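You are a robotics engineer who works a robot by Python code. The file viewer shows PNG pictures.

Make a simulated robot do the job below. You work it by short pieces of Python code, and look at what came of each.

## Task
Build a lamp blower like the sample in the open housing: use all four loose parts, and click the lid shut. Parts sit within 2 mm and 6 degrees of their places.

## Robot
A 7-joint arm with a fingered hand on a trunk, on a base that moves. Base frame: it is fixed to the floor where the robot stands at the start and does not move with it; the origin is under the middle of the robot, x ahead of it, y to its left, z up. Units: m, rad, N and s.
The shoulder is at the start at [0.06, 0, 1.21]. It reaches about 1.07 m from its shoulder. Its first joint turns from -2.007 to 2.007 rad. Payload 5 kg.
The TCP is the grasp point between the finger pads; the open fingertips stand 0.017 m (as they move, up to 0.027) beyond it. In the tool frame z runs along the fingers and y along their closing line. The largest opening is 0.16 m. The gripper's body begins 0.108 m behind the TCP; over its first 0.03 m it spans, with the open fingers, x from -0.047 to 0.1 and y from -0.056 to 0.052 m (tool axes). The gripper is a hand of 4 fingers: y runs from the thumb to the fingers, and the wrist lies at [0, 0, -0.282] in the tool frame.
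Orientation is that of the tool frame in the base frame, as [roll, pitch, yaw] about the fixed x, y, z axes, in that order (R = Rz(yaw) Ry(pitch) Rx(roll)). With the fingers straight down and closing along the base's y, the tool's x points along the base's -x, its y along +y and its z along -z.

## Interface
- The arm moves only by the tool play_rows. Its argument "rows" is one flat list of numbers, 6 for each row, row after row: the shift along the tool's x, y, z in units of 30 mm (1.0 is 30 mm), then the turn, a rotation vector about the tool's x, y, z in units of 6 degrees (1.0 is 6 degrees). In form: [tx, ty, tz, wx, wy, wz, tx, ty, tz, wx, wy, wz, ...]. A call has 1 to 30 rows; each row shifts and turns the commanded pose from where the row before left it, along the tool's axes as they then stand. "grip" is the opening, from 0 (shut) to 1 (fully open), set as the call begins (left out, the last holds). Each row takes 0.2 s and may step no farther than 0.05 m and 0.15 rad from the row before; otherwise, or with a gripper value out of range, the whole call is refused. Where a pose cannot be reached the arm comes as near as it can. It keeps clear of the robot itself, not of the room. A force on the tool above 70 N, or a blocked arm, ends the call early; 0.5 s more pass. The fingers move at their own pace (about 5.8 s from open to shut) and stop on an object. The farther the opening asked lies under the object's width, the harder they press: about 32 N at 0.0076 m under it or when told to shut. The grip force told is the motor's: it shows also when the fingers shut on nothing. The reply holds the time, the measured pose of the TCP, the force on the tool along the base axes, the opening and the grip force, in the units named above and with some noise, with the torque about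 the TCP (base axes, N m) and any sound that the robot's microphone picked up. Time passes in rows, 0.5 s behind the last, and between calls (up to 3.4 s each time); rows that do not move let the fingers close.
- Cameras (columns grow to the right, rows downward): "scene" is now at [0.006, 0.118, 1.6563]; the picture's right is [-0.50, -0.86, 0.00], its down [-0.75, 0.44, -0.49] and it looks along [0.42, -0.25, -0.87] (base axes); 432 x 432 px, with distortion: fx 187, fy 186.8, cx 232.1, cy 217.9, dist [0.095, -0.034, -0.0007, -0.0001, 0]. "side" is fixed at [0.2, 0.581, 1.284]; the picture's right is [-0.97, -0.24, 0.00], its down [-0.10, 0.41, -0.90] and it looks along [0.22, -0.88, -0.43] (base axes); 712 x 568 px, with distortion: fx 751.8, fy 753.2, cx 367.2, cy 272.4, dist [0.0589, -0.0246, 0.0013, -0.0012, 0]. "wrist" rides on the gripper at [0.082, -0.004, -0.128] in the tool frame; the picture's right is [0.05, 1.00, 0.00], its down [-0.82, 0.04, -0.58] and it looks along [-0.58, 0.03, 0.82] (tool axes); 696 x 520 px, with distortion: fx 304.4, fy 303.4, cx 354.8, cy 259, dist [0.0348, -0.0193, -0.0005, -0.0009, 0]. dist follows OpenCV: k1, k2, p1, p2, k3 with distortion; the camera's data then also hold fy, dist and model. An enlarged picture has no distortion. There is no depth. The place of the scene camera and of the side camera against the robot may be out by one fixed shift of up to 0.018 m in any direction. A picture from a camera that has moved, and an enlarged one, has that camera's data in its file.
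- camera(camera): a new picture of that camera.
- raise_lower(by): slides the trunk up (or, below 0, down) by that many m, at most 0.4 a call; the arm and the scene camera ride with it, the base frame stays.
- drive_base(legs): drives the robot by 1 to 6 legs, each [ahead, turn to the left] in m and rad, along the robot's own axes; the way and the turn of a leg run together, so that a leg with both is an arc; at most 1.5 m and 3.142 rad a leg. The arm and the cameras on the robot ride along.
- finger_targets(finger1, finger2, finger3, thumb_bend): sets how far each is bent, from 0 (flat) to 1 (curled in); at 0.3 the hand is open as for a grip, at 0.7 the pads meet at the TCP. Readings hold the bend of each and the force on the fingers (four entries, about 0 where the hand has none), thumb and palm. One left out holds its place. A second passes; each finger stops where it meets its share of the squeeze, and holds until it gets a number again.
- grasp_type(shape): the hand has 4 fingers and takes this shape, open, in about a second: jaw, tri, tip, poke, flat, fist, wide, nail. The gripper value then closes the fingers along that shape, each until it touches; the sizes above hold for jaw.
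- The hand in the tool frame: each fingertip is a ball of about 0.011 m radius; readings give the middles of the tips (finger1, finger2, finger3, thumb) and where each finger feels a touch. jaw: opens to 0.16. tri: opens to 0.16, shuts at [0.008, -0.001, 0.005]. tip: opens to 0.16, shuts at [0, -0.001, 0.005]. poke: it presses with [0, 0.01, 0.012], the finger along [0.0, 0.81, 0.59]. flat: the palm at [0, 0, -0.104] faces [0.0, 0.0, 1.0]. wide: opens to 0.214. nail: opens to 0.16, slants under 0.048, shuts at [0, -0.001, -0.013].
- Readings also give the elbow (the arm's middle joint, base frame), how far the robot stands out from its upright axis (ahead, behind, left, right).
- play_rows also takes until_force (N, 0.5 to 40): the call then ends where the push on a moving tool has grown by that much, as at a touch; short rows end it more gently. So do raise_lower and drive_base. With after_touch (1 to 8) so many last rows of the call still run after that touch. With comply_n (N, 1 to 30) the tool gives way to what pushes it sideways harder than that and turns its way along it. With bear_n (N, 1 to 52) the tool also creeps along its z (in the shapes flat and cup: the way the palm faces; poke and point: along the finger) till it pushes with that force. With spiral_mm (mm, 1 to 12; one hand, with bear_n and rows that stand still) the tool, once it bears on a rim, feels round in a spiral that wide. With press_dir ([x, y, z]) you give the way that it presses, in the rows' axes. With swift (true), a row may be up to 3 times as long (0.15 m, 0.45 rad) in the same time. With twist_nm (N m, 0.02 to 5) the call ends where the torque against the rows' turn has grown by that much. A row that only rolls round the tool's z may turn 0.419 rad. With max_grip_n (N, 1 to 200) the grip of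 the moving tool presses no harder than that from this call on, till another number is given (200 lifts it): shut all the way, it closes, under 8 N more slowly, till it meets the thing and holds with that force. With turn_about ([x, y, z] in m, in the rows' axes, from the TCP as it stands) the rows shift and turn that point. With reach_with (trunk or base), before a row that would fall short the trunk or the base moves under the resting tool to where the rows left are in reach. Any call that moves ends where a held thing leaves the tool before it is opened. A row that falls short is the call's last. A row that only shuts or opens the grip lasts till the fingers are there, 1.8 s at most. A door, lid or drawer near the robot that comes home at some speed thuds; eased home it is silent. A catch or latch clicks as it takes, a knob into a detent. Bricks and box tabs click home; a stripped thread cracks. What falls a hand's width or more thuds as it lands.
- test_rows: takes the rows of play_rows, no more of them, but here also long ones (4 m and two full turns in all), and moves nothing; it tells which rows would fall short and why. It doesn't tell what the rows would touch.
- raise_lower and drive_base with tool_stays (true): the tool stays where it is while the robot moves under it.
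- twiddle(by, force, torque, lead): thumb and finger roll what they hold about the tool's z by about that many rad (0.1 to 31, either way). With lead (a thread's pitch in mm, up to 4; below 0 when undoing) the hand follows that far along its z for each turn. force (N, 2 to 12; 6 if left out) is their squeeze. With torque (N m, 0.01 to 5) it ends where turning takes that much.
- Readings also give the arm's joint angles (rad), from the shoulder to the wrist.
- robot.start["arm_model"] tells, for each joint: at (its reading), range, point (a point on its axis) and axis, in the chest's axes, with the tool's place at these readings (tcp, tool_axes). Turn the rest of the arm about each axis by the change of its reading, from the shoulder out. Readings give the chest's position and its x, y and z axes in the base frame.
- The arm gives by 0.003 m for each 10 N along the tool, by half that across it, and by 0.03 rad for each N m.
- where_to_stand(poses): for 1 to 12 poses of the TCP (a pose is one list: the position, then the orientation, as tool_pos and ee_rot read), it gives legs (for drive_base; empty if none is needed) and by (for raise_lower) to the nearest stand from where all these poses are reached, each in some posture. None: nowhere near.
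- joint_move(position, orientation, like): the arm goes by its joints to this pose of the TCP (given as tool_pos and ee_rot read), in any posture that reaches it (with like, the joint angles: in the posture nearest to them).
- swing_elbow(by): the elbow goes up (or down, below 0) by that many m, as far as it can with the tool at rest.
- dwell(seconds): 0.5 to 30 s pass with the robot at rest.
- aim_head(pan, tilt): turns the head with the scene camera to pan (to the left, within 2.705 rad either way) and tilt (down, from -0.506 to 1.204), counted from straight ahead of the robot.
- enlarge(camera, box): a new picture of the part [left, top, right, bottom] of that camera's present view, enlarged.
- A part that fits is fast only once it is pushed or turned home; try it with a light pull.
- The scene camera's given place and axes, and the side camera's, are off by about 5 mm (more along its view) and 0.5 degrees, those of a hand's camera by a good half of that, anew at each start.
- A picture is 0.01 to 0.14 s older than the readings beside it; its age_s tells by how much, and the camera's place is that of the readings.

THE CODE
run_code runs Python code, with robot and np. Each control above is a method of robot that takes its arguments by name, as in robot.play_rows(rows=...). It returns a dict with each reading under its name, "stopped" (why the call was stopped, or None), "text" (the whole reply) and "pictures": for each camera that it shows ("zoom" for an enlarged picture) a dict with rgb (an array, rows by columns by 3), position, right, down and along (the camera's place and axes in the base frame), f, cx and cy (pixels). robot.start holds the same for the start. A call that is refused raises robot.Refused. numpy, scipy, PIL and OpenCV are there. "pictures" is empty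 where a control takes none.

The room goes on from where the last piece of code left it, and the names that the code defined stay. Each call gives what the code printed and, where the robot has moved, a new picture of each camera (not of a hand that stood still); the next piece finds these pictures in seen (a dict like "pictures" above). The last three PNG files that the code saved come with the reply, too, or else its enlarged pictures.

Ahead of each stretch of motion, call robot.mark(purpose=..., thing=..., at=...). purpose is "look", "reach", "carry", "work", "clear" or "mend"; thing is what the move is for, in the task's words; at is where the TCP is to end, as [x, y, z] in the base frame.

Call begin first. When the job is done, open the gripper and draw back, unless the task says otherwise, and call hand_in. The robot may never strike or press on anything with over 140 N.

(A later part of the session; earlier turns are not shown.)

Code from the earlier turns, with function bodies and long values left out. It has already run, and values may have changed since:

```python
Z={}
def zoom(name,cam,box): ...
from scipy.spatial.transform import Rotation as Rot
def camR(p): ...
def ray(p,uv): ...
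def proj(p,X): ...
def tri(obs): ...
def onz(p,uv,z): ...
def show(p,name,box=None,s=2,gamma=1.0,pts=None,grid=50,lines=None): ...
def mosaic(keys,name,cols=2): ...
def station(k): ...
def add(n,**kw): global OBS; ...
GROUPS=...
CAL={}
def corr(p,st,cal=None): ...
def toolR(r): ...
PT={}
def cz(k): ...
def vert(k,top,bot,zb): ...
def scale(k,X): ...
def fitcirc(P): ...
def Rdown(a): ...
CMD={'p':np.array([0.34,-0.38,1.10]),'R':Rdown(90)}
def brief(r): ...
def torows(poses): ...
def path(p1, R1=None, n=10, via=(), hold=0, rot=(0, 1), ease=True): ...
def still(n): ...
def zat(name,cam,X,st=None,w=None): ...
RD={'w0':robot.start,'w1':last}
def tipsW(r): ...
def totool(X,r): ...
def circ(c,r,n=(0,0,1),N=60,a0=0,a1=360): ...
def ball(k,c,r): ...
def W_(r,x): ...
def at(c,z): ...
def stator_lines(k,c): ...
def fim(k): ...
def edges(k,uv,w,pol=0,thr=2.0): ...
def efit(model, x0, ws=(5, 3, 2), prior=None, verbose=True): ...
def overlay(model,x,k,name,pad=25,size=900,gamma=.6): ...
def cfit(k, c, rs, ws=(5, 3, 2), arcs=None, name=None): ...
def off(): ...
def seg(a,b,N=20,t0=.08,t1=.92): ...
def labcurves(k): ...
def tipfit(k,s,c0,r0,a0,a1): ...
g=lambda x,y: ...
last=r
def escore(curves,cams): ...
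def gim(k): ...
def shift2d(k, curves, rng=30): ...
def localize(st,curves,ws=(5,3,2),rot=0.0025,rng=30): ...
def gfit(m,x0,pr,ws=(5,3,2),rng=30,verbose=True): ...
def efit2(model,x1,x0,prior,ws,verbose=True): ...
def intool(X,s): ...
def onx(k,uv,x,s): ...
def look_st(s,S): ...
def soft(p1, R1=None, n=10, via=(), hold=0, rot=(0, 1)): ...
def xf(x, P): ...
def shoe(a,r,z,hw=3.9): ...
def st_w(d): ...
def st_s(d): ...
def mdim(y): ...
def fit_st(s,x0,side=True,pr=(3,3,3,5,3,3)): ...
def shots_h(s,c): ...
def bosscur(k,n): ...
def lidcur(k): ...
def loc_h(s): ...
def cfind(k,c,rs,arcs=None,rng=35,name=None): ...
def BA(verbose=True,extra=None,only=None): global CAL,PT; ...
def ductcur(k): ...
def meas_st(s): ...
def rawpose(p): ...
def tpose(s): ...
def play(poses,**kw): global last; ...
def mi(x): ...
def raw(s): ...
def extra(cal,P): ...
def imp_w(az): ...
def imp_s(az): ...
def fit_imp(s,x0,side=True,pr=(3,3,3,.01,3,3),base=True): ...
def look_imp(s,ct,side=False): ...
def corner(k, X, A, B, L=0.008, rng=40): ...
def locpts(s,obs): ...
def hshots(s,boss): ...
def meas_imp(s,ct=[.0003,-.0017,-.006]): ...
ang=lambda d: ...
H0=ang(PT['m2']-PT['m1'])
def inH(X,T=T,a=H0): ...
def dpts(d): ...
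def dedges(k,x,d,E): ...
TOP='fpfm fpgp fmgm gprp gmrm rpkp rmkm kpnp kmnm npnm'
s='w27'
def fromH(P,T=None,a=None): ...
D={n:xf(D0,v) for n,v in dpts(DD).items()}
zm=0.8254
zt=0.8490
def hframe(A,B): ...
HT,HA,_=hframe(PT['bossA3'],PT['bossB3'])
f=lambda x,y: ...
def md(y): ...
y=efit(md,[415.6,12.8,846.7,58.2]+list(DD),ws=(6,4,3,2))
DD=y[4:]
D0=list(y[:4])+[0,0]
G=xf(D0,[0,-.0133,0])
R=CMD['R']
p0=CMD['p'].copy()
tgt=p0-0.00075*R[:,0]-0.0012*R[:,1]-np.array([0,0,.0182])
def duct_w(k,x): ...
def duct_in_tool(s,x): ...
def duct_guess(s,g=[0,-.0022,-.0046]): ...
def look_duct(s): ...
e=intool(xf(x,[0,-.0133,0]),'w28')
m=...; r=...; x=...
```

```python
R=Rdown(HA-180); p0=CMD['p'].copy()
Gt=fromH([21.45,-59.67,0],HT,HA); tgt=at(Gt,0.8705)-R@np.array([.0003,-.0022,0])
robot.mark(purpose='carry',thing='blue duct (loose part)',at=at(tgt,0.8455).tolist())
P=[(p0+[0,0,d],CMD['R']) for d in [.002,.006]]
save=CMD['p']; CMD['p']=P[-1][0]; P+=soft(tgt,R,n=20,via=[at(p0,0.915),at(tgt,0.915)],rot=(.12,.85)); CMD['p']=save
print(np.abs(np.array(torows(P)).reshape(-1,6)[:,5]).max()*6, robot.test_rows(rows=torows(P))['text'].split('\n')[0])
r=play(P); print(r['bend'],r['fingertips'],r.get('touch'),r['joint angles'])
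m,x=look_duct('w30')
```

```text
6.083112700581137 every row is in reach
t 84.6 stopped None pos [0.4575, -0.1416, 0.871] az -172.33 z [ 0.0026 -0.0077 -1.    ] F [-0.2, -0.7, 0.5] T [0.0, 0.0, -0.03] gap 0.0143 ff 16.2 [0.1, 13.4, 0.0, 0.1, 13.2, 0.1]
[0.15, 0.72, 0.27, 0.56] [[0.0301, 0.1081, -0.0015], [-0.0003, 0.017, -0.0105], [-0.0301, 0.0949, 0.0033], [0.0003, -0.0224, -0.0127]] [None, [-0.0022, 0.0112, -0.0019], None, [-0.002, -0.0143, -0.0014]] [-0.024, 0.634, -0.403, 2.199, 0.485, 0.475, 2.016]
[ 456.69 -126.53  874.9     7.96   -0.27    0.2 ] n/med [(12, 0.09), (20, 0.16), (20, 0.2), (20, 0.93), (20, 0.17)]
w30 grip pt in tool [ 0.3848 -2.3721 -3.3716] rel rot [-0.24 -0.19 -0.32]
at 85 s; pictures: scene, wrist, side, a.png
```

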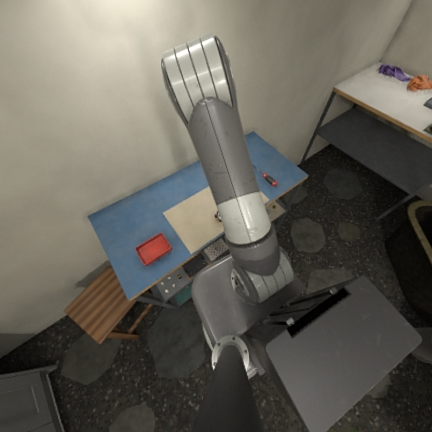

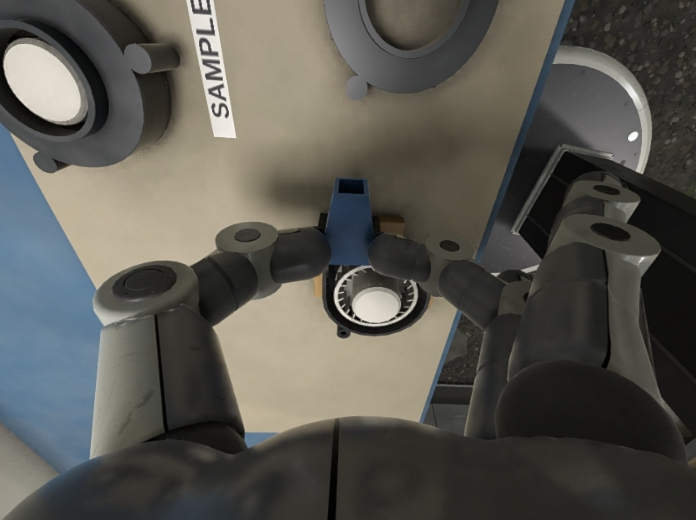

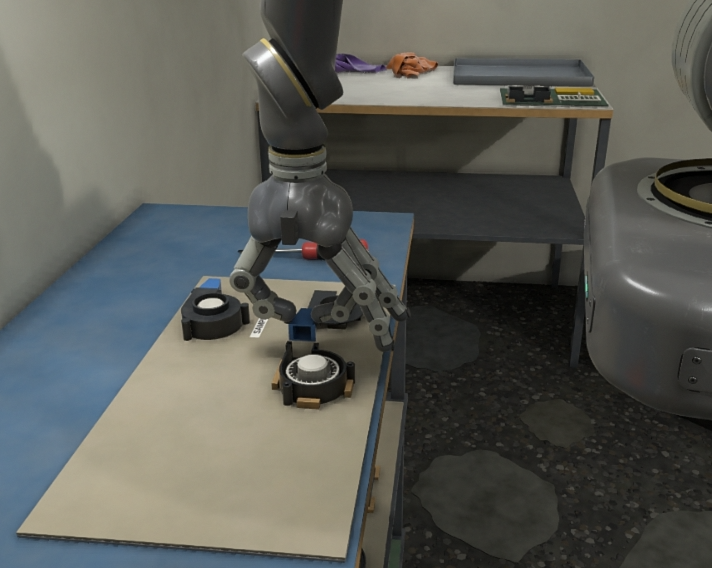

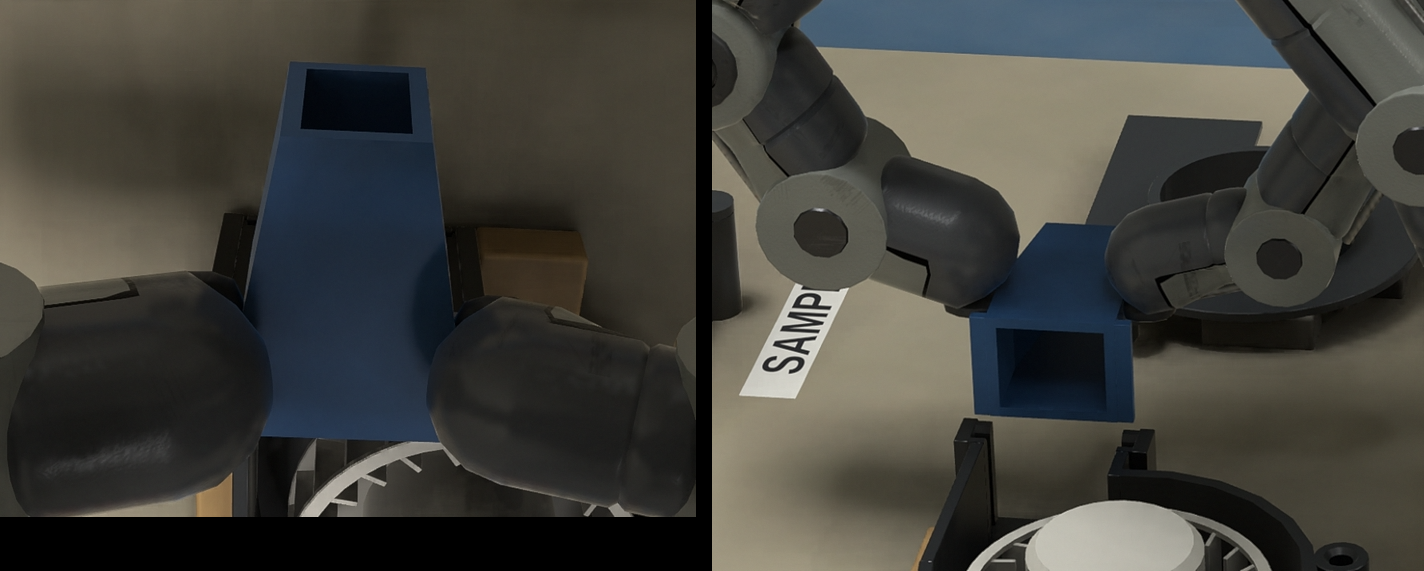

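```python
s='w30'
def refs2(s):
    zat(s+'_lab','wrist',PT['lab3'],s); zat(s+'_eB','wrist',PT['earB'],s); zat(s+'_bB','wrist',PT['bossB3'],s); zat(s+'_sA','wrist',PT['searA'],s); zat('s'+s[1:]+'_h','side',PT['tube'])
refs2(s)
add('lab3',w30_lab=corner('w30_lab',PT['lab3'],PT['lab4'],PT['lab2'])); add('lab4',w30_lab=corner('w30_lab',PT['lab4'],PT['lab3'],PT['lab1']))
add('earB',w30_eB=cfind('w30_eB',PT['earB'],[5.16],name='a')); add('searA',w30_sA=cfind('w30_sA',PT['searA'],[5.16]))
add('bossB4',s30_h=cfind('s30_h',PT['bossB3'],[5.1,3.15],rng=8),w30_bB=cfind('w30_bB',PT['bossB3'],[5.0,3.2],name='b'))
GROUPS[4]+=['bossB4']
BA(True,extra,only=['bossA','bossB','bossA3','bossB3','bossB4','tube','lab3','lab4','earA','earB','searA'])
```

```text
[ 466.33 -202.96    5.2 ] n/med [(52, 0.2)]
[ 557.81 -198.02    5.21] n/med [(54, 0.24)]
[446.97 -45.63   5.13   2.92] n/med [(49, 0.28), (47, 0.51)]
[446.54 -43.49   5.06   3.23] n/med [(52, 0.62), (53, 0.22)]
he [ 1.74  1.54 -4.11 -4.37 -1.55  2.46]
f_side [-1.98]
f_scene [-0.82]
f_w [1.63]
scene [-9.41  7.   15.42 -1.8   4.96 -3.72]
side [ 1.76  1.85 12.43  3.58 -4.36  0.39]
w0 [ 0.02  0.05  0.74 -0.2   0.68  0.14]
w1 [-0.63  0.74 -0.53  0.17 -0.51 -1.73]
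w12 [-0.61  0.1   0.14 -0.26 -0.63  0.48]
w17 [ 1.05  0.73  0.27 -1.11  0.15 -0.63]
w22 [-0.33 -0.45  0.26 -0.22 -0.17  0.82]
w27 [ 0.49 -0.07 -0.65  0.15  0.14  0.4 ]
w30 [ 0.19 -1.44 -0.3  -0.07 -0.02 -0.43]
bossA [391.97 -99.77 849.11] c_a:[ 1.5 -1.2] s_h:[0.2 0.1] w0b_h:[0.1 0.3]
bossA3 [ 391.79 -100.35  849.13] s27_h:[-0. -0.] w27_bA:[0. 0.]
bossB [446.42 -45.79 849.16] c_a:[0.7 0.2] s_h:[ 0.4 -0.3] w1_h:[ 0.3 -0.2] w17_bB:[ 0.  -0.2] w12_h:[-0.1  0.1]
bossB3 [445.9  -45.75 849.15] s27_h:[ 0.3 -0.1] w27_bB:[-0.1 -0.1]
bossB4 [446.96 -45.43 849.1 ] s30_h:[ 0.1 -0.1] w30_bB:[-0.1  0.1]
earA [ 412.02 -258.8   835.33] c_a:[0.1 0.2] s_l:[0.  0.1] w_l:[ 0.3 -0.3] w1_l:[ 0.5 -0.1] w17_l:[-0.1  0.1]
earB [ 466.54 -204.66  835.32] c_a:[-0.  -0.3] s_l:[-0.   0.2] w_l:[ 0.5 -0. ] w17_l:[ 0.2 -0. ] w30_eB:[ 0.1 -0.2]
lab3 [ 527.63 -167.51  825.54] s_s:[-0.9  0.4] w_s:[-0.4 -0.8] c_a:[1.3 0. ] w1_lab:[-0.4  0.4] w12_lab:[-0.2 -0.2] w30_lab:[-0.3 -0.1]
lab4 [ 539.52 -166.12  825.48] s_s:[-0.7 -0.2] w_s:[-0.9  0.5] c_a:[0.6 1.6] w1_lab:[-0.2 -0.2] w12_lab:[-0.4  0. ] w30_lab:[ 0.1 -0.1]
searA [ 557.85 -199.79  851.29] s_s:[0.3 0.6] w_s:[ 0.2 -0.1] w1_lab:[0.3 0.2] w12_lab:[0.4 0.2] w30_sA:[0.1 0.1]
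tube [430.3  -84.1  843.08] c_a:[-0.   0.3] s_h:[ 0.5 -0.1] w0b_h:[0.4 0.2] w12_h:[ 0.3 -0.2]
at 85 s; pictures: a.png, b.png
```

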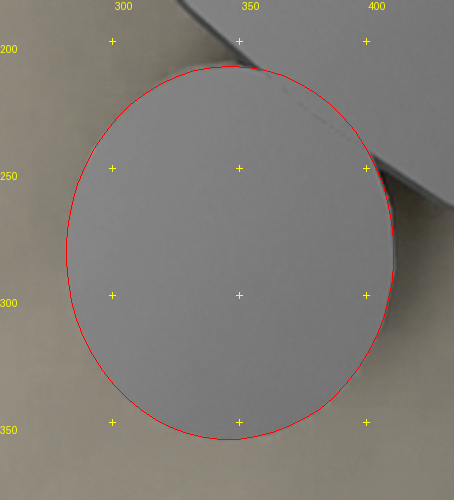

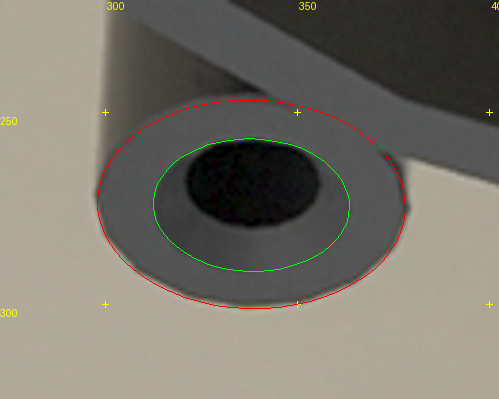

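```python
zm=0.8255; zt=0.8491
def housing_from_side(k):
    A=onz(cz(k),cfind(k,PT['bossA3'],[5.1,3.15],rng=10),zt); B=onz(cz(k),cfind(k,PT['bossB3'],[5.1,3.15],rng=10),zt)
    T,a,r=hframe(A,B); print('housing',T*1e3,round(a,2),round(r*1e3,2)); return T,a,A,B
HT,HA,bA,bB=housing_from_side('s30_h')
def hs(k,a,b,N=12): return (k,fromH(seg(a,b,N=N),HT,HA))
def slot_s(k): return [hs(k,[40.1,-43.2,23.6],[40.1,-51.9,23.6]),hs(k,[40.1,-51.9,23.6],[37.5,-51.9,23.6],6),hs(k,[2.8,-51.9,23.6],[5.4,-51.9,23.6],6),hs(k,[2.8,-51.9,23.6],[2.8,-51.9,16]),hs(k,[34.45,-51.3,23.3],[34.45,-51.3,8]),hs(k,[40.1,-43.2,23.6],[40.1,-43.2,17])]
def slot_w(k): return [hs(k,[40.1,-51.9,0],[40.1,-51.9,12]),hs(k,[40.1,-51.9,0],[37.5,-51.9,0],6),hs(k,[2.8,-51.9,0],[5.4,-51.9,0],6),hs(k,[2.8,-51.9,0],[2.8,-51.9,12])]
def meas_duct(s,bottom=True):
    ks='s'+s[1:]+'_d'
    m=lambda x:duct_w(s+'_d',x)+dedges(ks,x,DD,'FpFm fpFp gmGm npnm' if bottom else 'npnm')
    x=gfit(m,duct_guess(s,[.0004,-.0023,-.0034]),[3,3,3,3,3,3],ws=(5,3,2.5,2),rng=15); duct_in_tool(s,x)
    hw=DD[0]/1e3; h=DD[6]/1e3
    e=[inH(xf(x,[sx*hw,-.00098,-h]),HT,HA)-[21.45+sx*DD[0],-47.35,23.6] for sx in(1,-1)]
    print('flange bottom ends vs slots',e,'top',inH(xf(x,[0,-.00098,0]),HT,HA)-[21.45,-47.35,23.6],'yaw err',x[3]-HA)
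    for k,n,C in [(s+'_d','a',slot_w),(ks,'b',slot_s)]:
        L=[proj(cz(k),c[1]) for c in m(x)+C(k) if c[0]==k]; A=np.vstack(L); box=[A[:,0].min()-30,max(0,A[:,1].min()-20),A[:,0].max()+30,A[:,1].max()+20]
        show(Z[k],n,box=box,s=900/(box[3]-box[1]),gamma=.5,lines=L)
    return x,np.mean(e,0)
x,e=meas_duct('w30')
```

```text
[391.92 -98.9    5.19   2.93] n/med [(52, 0.24), (50, 0.84)]
[446.94 -45.33   5.13   2.93] n/med [(49, 0.28), (47, 0.51)]
housing [430.5403 -83.5751 825.5   ] 6.71 41.55
[ 457.1  -128.11  874.63    7.67   -0.23   -0.36] n/med [(12, 0.09), (20, 0.13), (20, 0.05), (20, 1.23), (20, 0.07), (20, 0.18), (20, 0.05), (20, 0.15), (20, 0.14)]
w30 grip pt in tool [ 0.5513 -2.5126 -3.4138] rel rot [ 0.32 -0.16 -0.05]
flange bottom ends vs slots [array([-0.129, -0.85 ,  4.   ]), array([-0.171, -1.35 ,  3.8  ])] top [-0.25 -0.95 25.5 ] yaw err 0.9622725774932883
at 85 s; pictures: a.png, b.png
```

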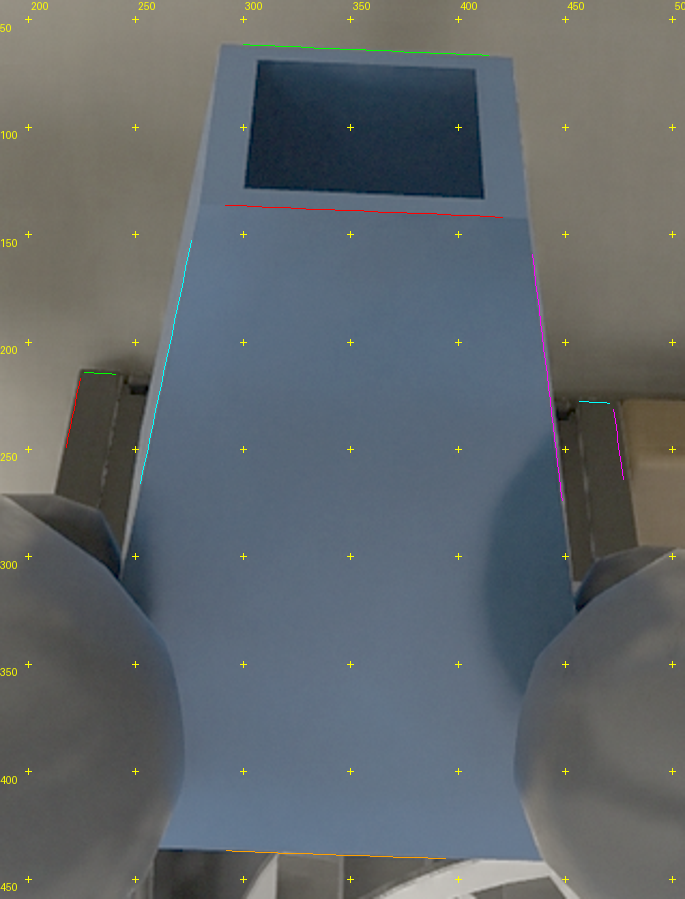

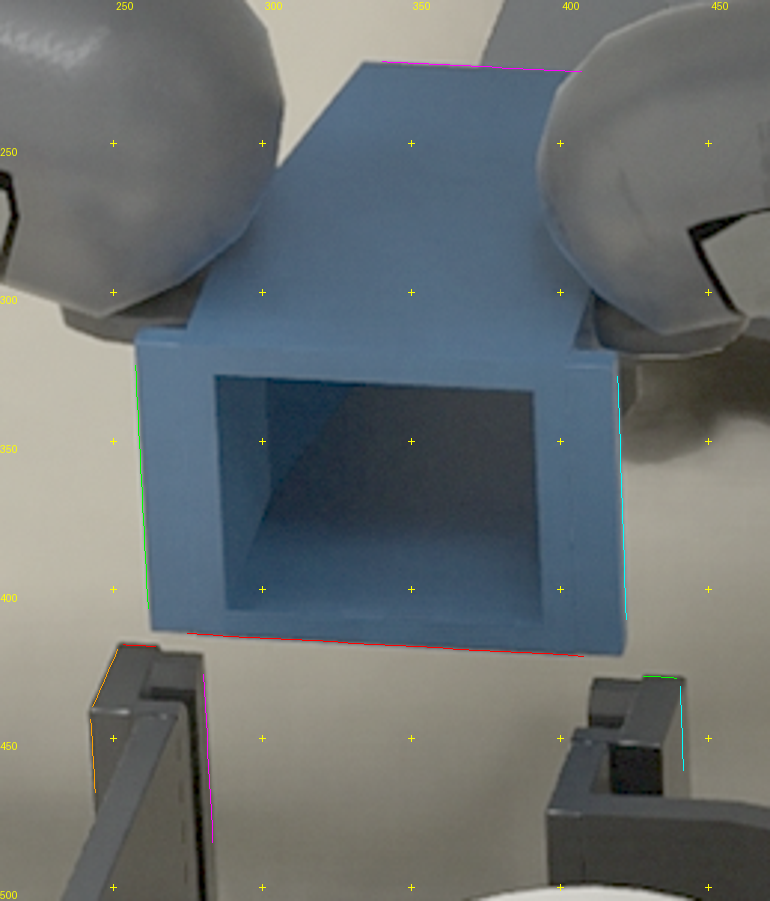

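```python
dR=Rot.from_euler('z',-0.9,degrees=True).as_matrix(); t=tpose('w30')[0]; fc=xf(x,[0,-.00098,0])
shift=(fc+dR@(t-fc)-t)+Rot.from_euler('z',HA,degrees=True).apply([0.00002,.00098,0])
p0=CMD['p'].copy(); R=dR@CMD['R']; p1=p0+shift
dz=list(np.cumsum([.0003,.0008,.001,.001,.001,.001,.001,.0012]+[.0018]*9+[.001,.0007,.0005,.0005,.0005]))
print(shift,dz[-1])
robot.mark(purpose='carry',thing='blue duct (loose part)',at=(p1-[0,0,.0255]).tolist())
r=play([(p1-[0,0,d],R) for d in dz],until_force=3.5); print(r['bend'],r['fingertips'],r.get('touch'),'went',p0[2]-CMD['p'][2])
def loc2(s):
    RD[s]=last; CAL[s]=np.zeros(6); refs2(s)
    obs=[(s+'_lab',PT['lab3'],corner(s+'_lab',PT['lab3'],PT['lab4'],PT['lab2'])),(s+'_eB',PT['earB'],cfind(s+'_eB',PT['earB'],[5.16],rng=45)),(s+'_sA',PT['searA'],cfind(s+'_sA',PT['searA'],[5.16],rng=55))]
    global HT,HA,bA,bB
    HT,HA,bA,bB=housing_from_side('s'+s[1:]+'_h')
    obs.append((s+'_bB',bB,cfind(s+'_bB',bB,[5.0,3.2]))); locpts(s,obs)
s='w31'; loc2(s); c=W_(last,[.008,-.002,0]); zat(s+'_d','wrist',c,s,w=160); zat('s31_d','side',c)
x,e=meas_duct(s,bottom=False); mosaic([s+'_d','s31_d'],'c')
```

```text
[-0.0003  0.001   0.    ] 0.026699999999999998
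t 88.9 stopped stopped in row 19: the force on the tool changed by as much as was asked; the commanded pose now lies on the row's line, as far along as the tool got pos [0.4577, -0.1402, 0.8492] az -173.31 z [ 0.002  -0.0038 -1.    ] F [-0.6, -0.4, 1.1] T [0.03, -0.03, 0.01] gap 0.0144 ff 15.8 [0.0, 13.3, 0.0, 0.0, 14.4, 0.0]
[0.15, 0.72, 0.27, 0.56] [[0.0301, 0.1081, -0.0015], [0.0, 0.0177, -0.0109], [-0.0301, 0.0949, 0.0033], [0.0003, -0.0224, -0.0127]] [None, [-0.0018, 0.0111, -0.0023], None, [-0.0025, -0.0151, -0.0012]] went 0.021300000009143005
[ 465.75 -204.89    5.21] n/med [(51, 0.17)]
[ 557.48 -199.95    5.22] n/med [(54, 0.24)]
[392.   -99.31   5.03   3.26] n/med [(52, 0.37), (48, 0.22)]
[446.87 -45.31   5.16   2.96] n/med [(50, 0.29), (47, 0.48)]
housing [430.6334 -83.7353 825.5   ] 7.02 41.66
[445.86 -44.7    5.05   3.22] n/med [(50, 0.61), (47, 0.19)]
w31 [ 0.83  0.32 -0.7  -0.48 -0.66 -0.72] res [-0.5 -0.1  0.2 -0.   0.2  0.2 -0.1 -0.1]
[ 457.05 -126.44  851.69    6.79   -0.21   -1.25] n/med [(3, 0.49), (20, 0.08), (20, 0.08), (20, 0.05), (20, 0.11), (19, 0.06)]
w31 grip pt in tool [ 0.5704 -2.3264 -3.4436] rel rot [ 1.1  -0.   -0.01]
flange bottom ends vs slots [array([ -0.029,   0.55 , -18.7  ]), array([  0.029,   0.65 , -19.4  ])] top [-0.45  0.75  2.6 ] yaw err -0.22944192342468028
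at 89 s; pictures: scene, wrist, side, a.png, b.png, c.png
```

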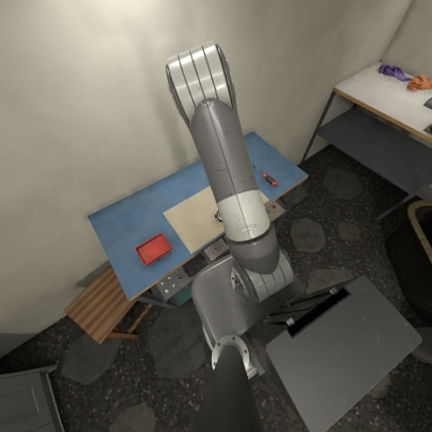

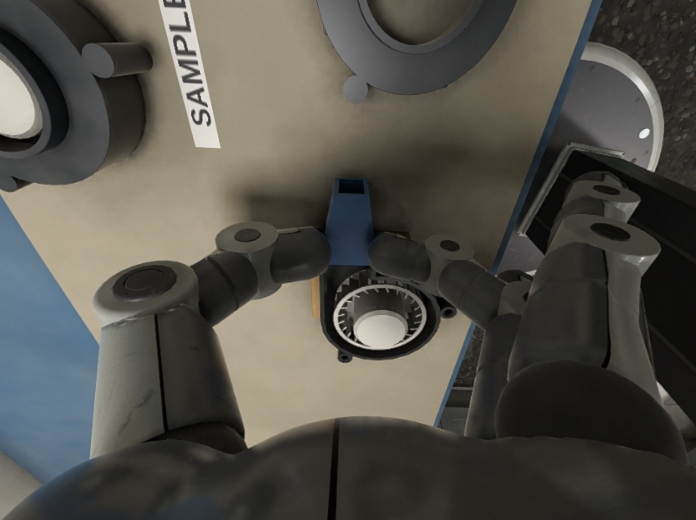

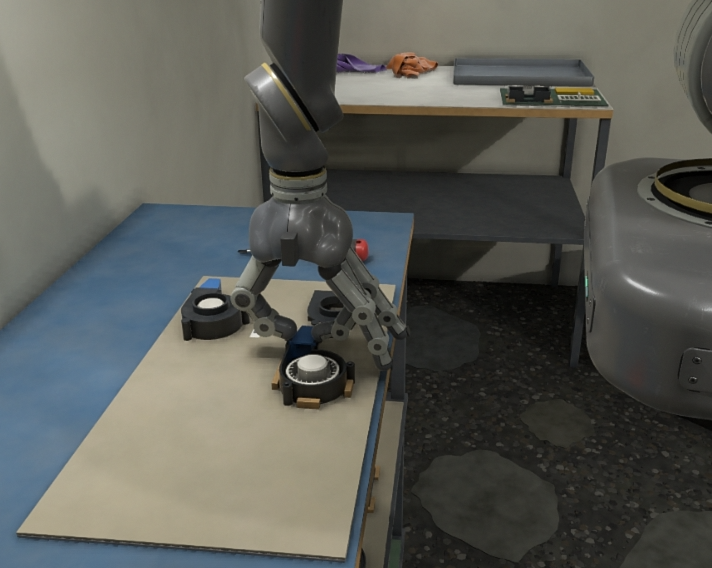

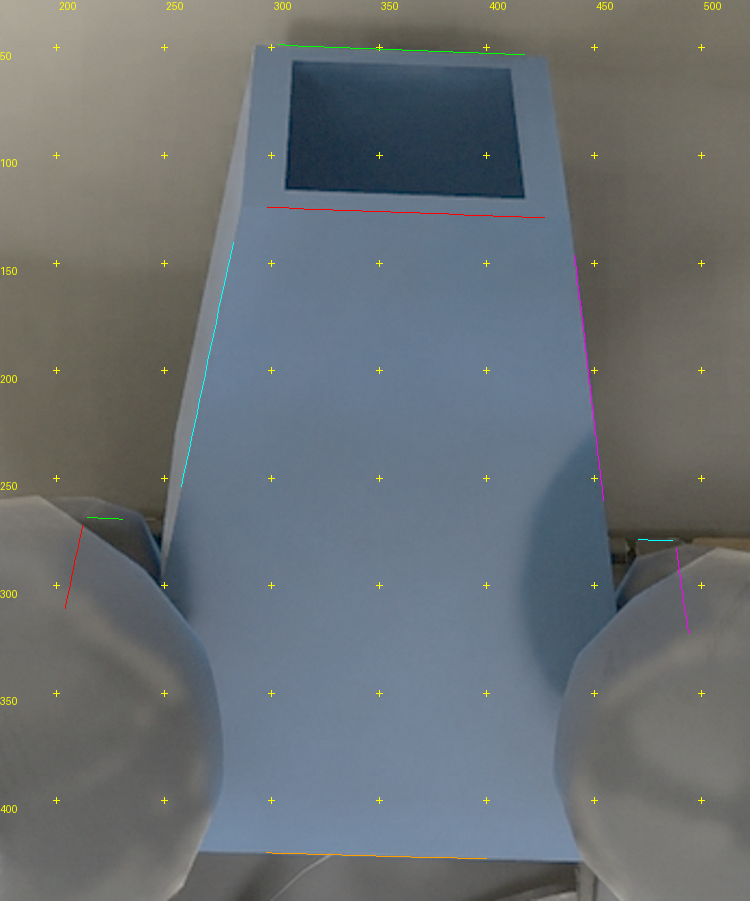

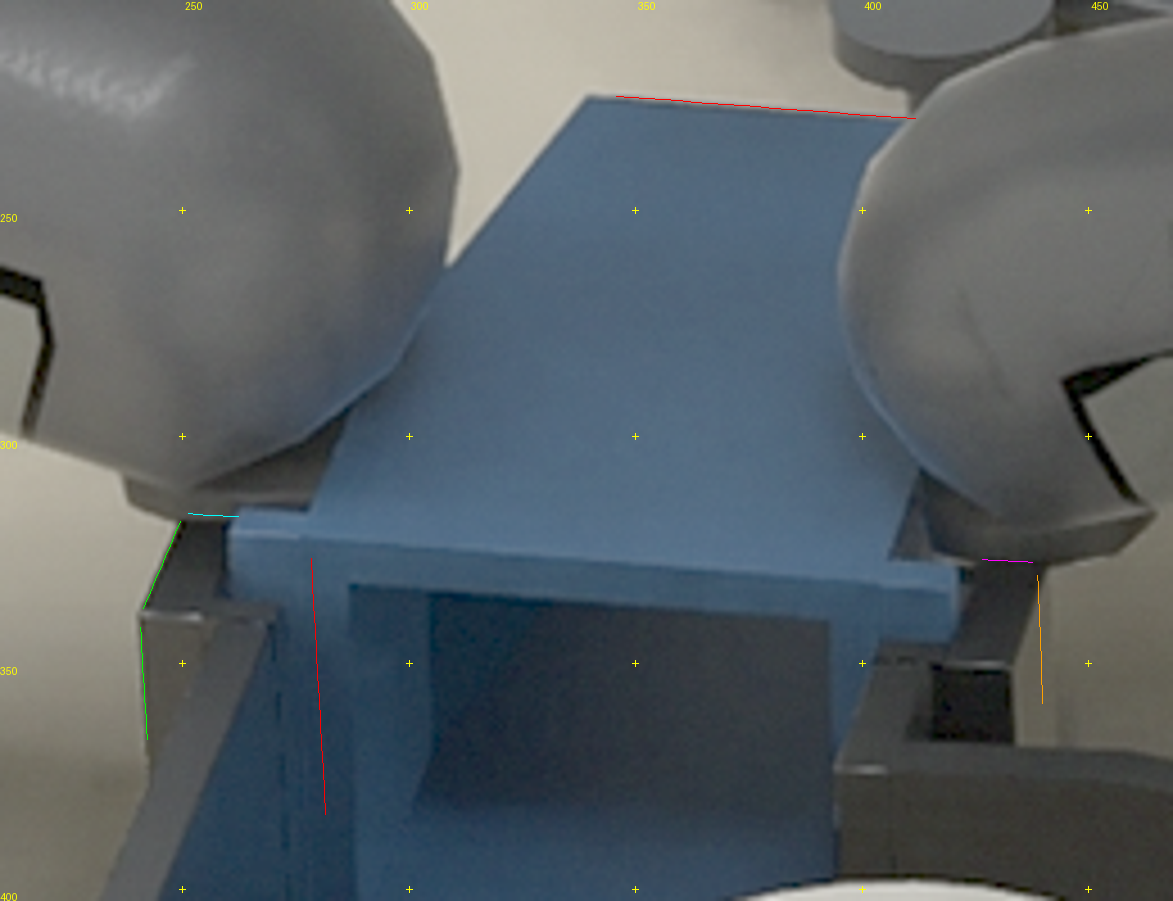

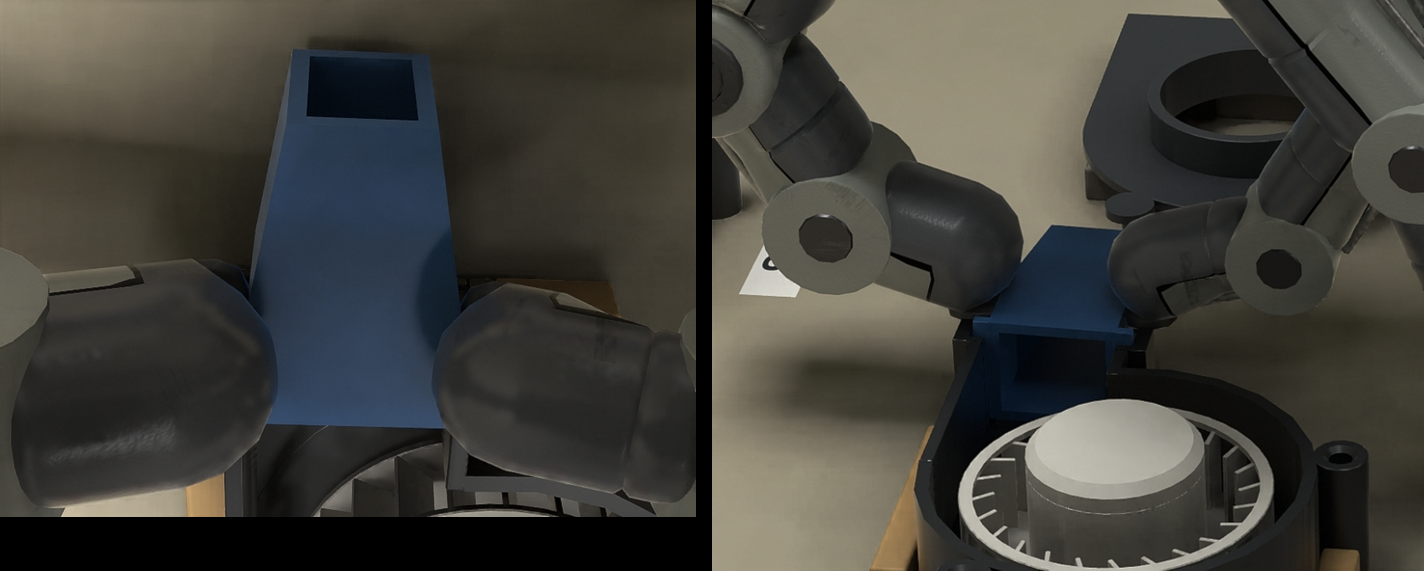

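```python
robot.mark(purpose='clear',thing='blue duct (loose part)',at=CMD['p'].tolist())
r=play(still(3),grip=0.17); print(r['bend'],r['fingertips'],r.get('touch'))
s='w32'; loc2(s); c=W_(last,[.008,-.002,0]); zat(s+'_d','wrist',c,s,w=160); zat('s32_d','side',c)
def seated_duct(s):
    m=lambda x:duct_w(s+'_d',x)+dedges('s'+s[1:]+'_d',x,DD,'npnm fpfm')
    x=gfit(m,list(fromH([21.4,-46.4,23.8],HT,HA)*1e3)+[HA,0,0],[1,1,3,2,3,3],ws=(6,4,2.5,2),rng=20)
    print('flange top',inH(xf(x,[0,-.00098,0]),HT,HA),'nozzle top',inH(xf(x,[0,-.0391,0]),HT,HA),'yaw',x[3]-HA); return m,x
m,x=seated_duct(s); overlay(m,x,s+'_d','a',size=600); overlay(m,x,'s32_d','b',pad=70)
ST_,SA_,_=hframe(PT['searA'],PT['searB']); print('sample nozzle top',inH((PT['sd1']+PT['sd2'])/2,ST_,SA_))
```

```text
t 90.4 stopped None pos [0.4577, -0.1403, 0.8489] az -173.08 z [ 0.0011 -0.0059 -1.    ] F [0.6, -0.4, 0.0] T [0.0, 0.0, 0.01] gap 0.0287 ff 0.1 [0.0, 0.0, 0.1, 0.0, 0.0, 0.0]
[0.01, 0.69, 0.02, 0.53] [[0.0305, 0.1242, -0.0142], [-0.0005, 0.0239, -0.0119], [-0.0299, 0.1255, -0.0148], [-0.0001, -0.027, -0.0143]] None
[ 465.68 -204.84    5.21] n/med [(54, 0.27)]
[ 557.46 -199.87    5.23] n/med [(54, 0.26)]
[391.98 -99.31   5.02   3.23] n/med [(53, 0.48), (44, 0.26)]
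[446.87 -45.31   5.17   2.96] n/med [(50, 0.29), (47, 0.58)]
housing [430.6252 -83.7424 825.5   ] 7.01 41.67
[445.78 -44.63   5.08   3.23] n/med [(51, 0.66), (49, 0.24)]
w32 [ 0.91  0.27 -0.74 -0.18 -0.63 -0.81] res [-0.6 -0.1  0.1  0.   0.2  0.1  0.  -0.1]
[ 457.31 -127.92  846.62    6.75   -0.92   -0.07] n/med [(17, 0.06), (0, None), (20, 0.37), (20, 0.34), (0, None), (20, 0.07), (18, 0.07)]
flange top [ 21.1 -48.1  21.1] nozzle top [ 20.9 -86.2  21.7] yaw -0.2620078232112819
sample nozzle top [ 21.2 -85.   23.7]
at 90 s; pictures: scene, wrist, side, a.png, b.png
```

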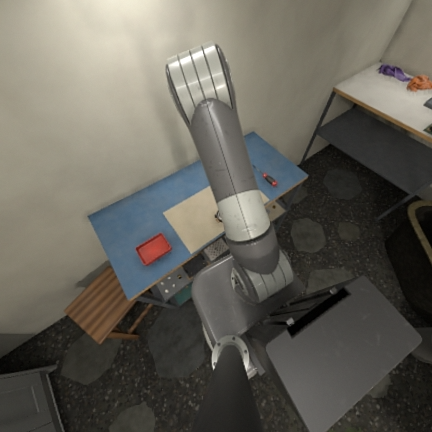

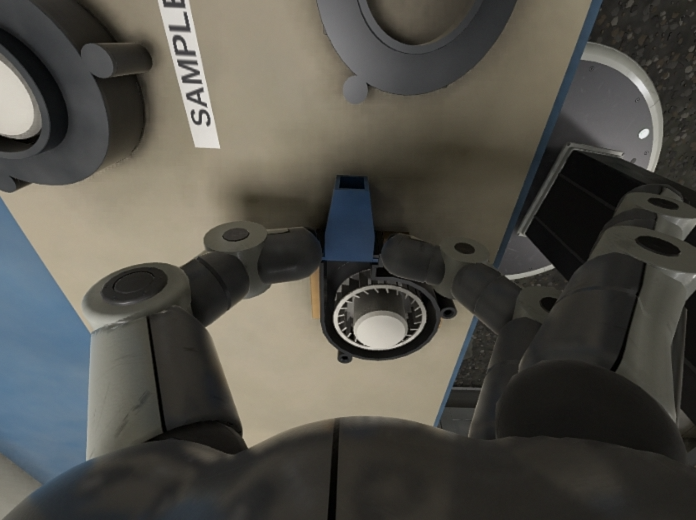

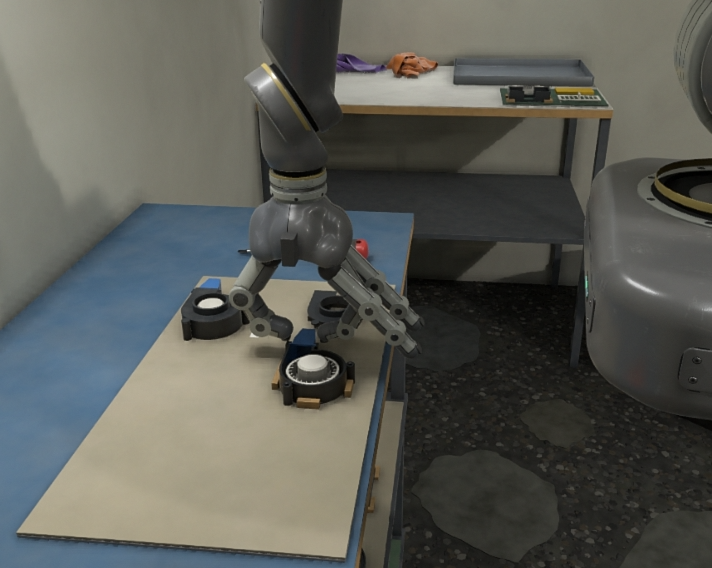

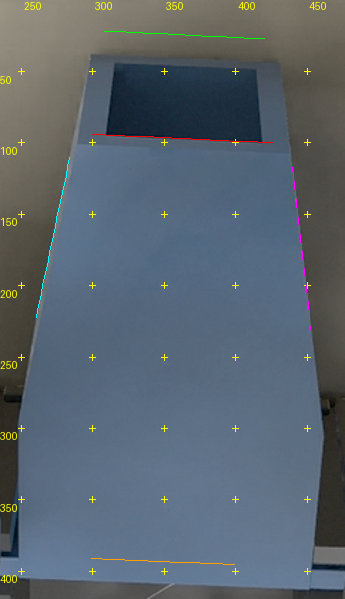

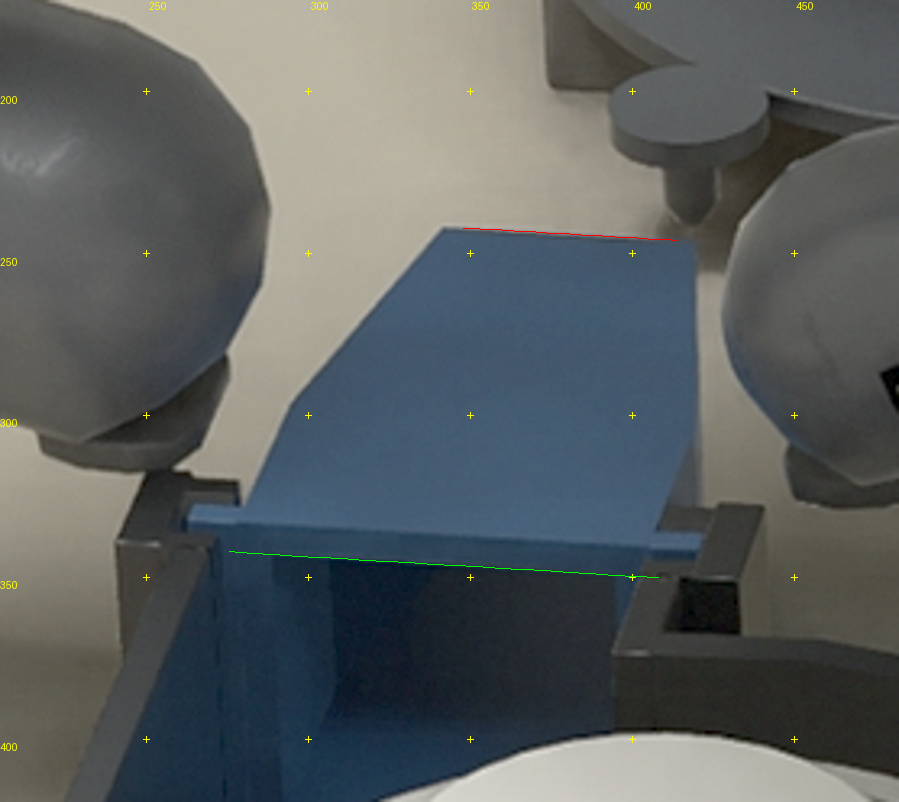

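```python
def seated_duct(s,x0=None):
    m=lambda x:duct_w(s+'_d',x)+dedges('s'+s[1:]+'_d',x,DD,'npnm fpfm')
    x0=list(fromH([21.2,-46.8,23.5],HT,HA)*1e3)+[HA,1.8,0] if x0 is None else x0
    x=efit2(m,x0,np.array(x0),np.array([1,1,3,2,3,3]),(6,4,2.5,2))
    print('flange top',inH(xf(x,[0,-.00098,0]),HT,HA),'nozzle top',inH(xf(x,[0,-.0391,0]),HT,HA),'yaw',x[3]-HA); return m,x
m,x=seated_duct('w32'); overlay(m,x,'w32_d','a',size=500)
LT,LA,_=hframe(PT['earA'],PT['earB']); zl=PT['earA'][2]; print(LT,LA,zl-zm)
ml=lambda x:[(k,circ(np.array(x[:3])/1e3,r/1e3)) for k in['s_l','w_l','w1_l','w17_l'] for r in x[3:]]
x=gfit(ml,list(at(LT,zl+.0095)*1e3)+[19.8,22.2],[1,1,2,1,1],ws=(6,4,2.5,2),rng=8); overlay(ml,x,'s_l','b',pad=160,size=1000); LC=x; print('collar height',x[2]-zl*1e3)
print('pin',vert('s_l',(572,281),(572,310),zm+.001), scale('s_l',PT['earA']))
```

```text
[ 457.33 -127.3   849.1     6.92    2.19    0.28] n/med [(17, 0.1), (20, 0.11), (20, 0.06), (0, None), (20, 0.1), (20, 0.04), (20, 0.05)]
flange top [ 21.2 -47.5  23.6] nozzle top [ 21.1 -85.6  22.1] yaw -0.09418149569356427
[ 0.4505 -0.243   0.8255] 7.29709152585297 0.009828473596396492
[ 450.48 -242.97  844.34   19.95   22.64] n/med [(59, 0.3), (42, 0.58), (60, 0.32), (50, 0.87), (60, 0.25), (43, 0.59), (59, 0.13), (46, 0.9)]
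collar height 9.0120516351584
pin (array([ 0.4117, -0.258 ,  0.8265]), np.float64(0.0054457830195207)) 0.1652125743159617
at 90 s; pictures: a.png, b.png
```

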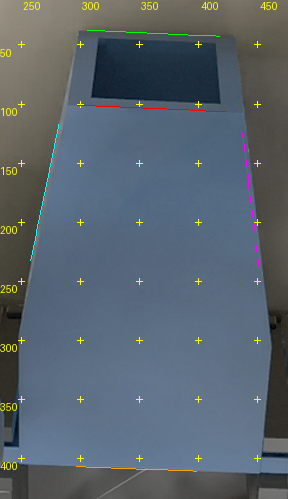

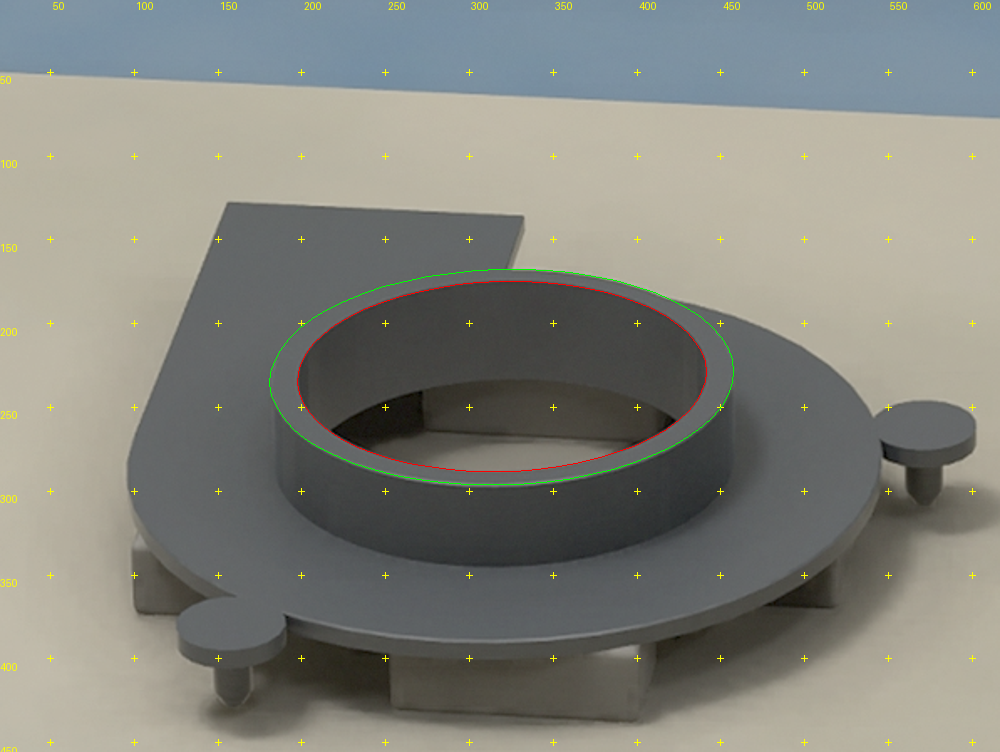

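```python
R=Rdown(LA-180); p0=CMD['p'].copy(); L0=np.array(LC[:3])/1e3
tgt=at(L0,0.854)+0.0020*R[:,1]
robot.mark(purpose='reach',thing='lid',at=at(tgt,0.8397).tolist())
r=play(soft(tgt,R,n=13,via=[at(p0,0.875),at(tgt,0.875)]),grip=0.28); print(r['bend'],r['fingertips'])
# lid frame: origin at collar top centre, axes as the housing's
EA=np.array([41.5*np.cos(np.radians(195)),41.5*np.sin(np.radians(195)),-9])/1e3; EB=np.array([41.5*np.cos(np.radians(60)),41.5*np.sin(np.radians(60)),-9])/1e3
LC1=(inH(PT['lc1'],LT,LA)*[1,1,0]+[0,0,-9])/1e3; LC2=(inH(PT['lc2'],LT,LA)*[1,1,0]+[0,0,-9])/1e3; print(LC1,LC2)
def lid_w(): return [circ([0,0,0],.01995,a0=205,a1=335),circ([0,0,0],.01995,a0=60,a1=120,N=30),seg(LC1,LC2),seg(LC1,LC1+[0,.035,0]),seg(LC2,LC2+[0,.014,0]),circ([0,0,-.009],.0366,a0=75,a1=135,N=30),circ(EB,.00517,a0=0,a1=150,N=30)]
def lid_guess(s,g): t,R=tpose(s); return list((t+R@np.array(g))*1e3)+[ang(R[:,1])+180,0,0]
def lid_in_tool(s,x):
    t,R=tpose(s); Rd=np.array([xf(x,e)-xf(x,[0,0,0]) for e in np.eye(3)]).T; e=intool(x[:3]/1e3,s)
    print(s,'collar in tool',e*1e3,'rel rot',np.degrees(Rot.from_matrix(R.T@Rd@Rdown(180)).as_rotvec()).round(2)); return e
def look_lid(s,g):
    RD[s]=last; CAL[s]=np.zeros(6); c=W_(last,np.array(g)+[.01,0,.009]); zat(s+'_l','wrist',c,s,w=250); zat('s'+s[1:]+'_l','side',c)
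    m=lambda x:[(s+'_l',xf(x,P)) for P in lid_w()]; x=gfit(m,lid_guess(s,g),[3,3,3,3,3,3],ws=(5,4,2.5,2),rng=20); e=lid_in_tool(s,x); mosaic([s+'_l','s'+s[1:]+'_l'],'a'); return m,x,e
m,x,e=look_lid('w33',[0,-.002,.0097]); overlay(m,x,'w33_l','b',size=700)
```

```text
t 93.2 stopped None pos [0.4478, -0.2437, 0.8536] az -172.56 z [ 0.0021 -0.0038 -1.    ] F [0.6, 0.2, -0.2] T [-0.02, 0.0, 0.02] gap 0.0471 ff 0.0 [0.1, 0.0, 0.0, 0.0, 0.0, 0.0]
[0.01, 0.63, 0.01, 0.46] [[0.0293, 0.1246, -0.0154], [0.0001, 0.0335, -0.0126], [-0.0299, 0.1255, -0.0148], [-0.0008, -0.0349, -0.0145]]
[ 0.0368 -0.052  -0.009 ] [ 0.006 -0.052 -0.009]
[ 451.14 -242.62  843.97    7.44    0.27    0.15] n/med [(31, 0.3), (30, 0.15), (20, 0.15), (20, 0.1), (19, 0.28), (30, 0.4), (30, 0.42)]
w33 collar in tool [ 0.6518 -3.7857  9.9068] rel rot [-0.19 -0.52 -0.07]
at 93 s; pictures: scene, wrist, side, a.png, b.png
```

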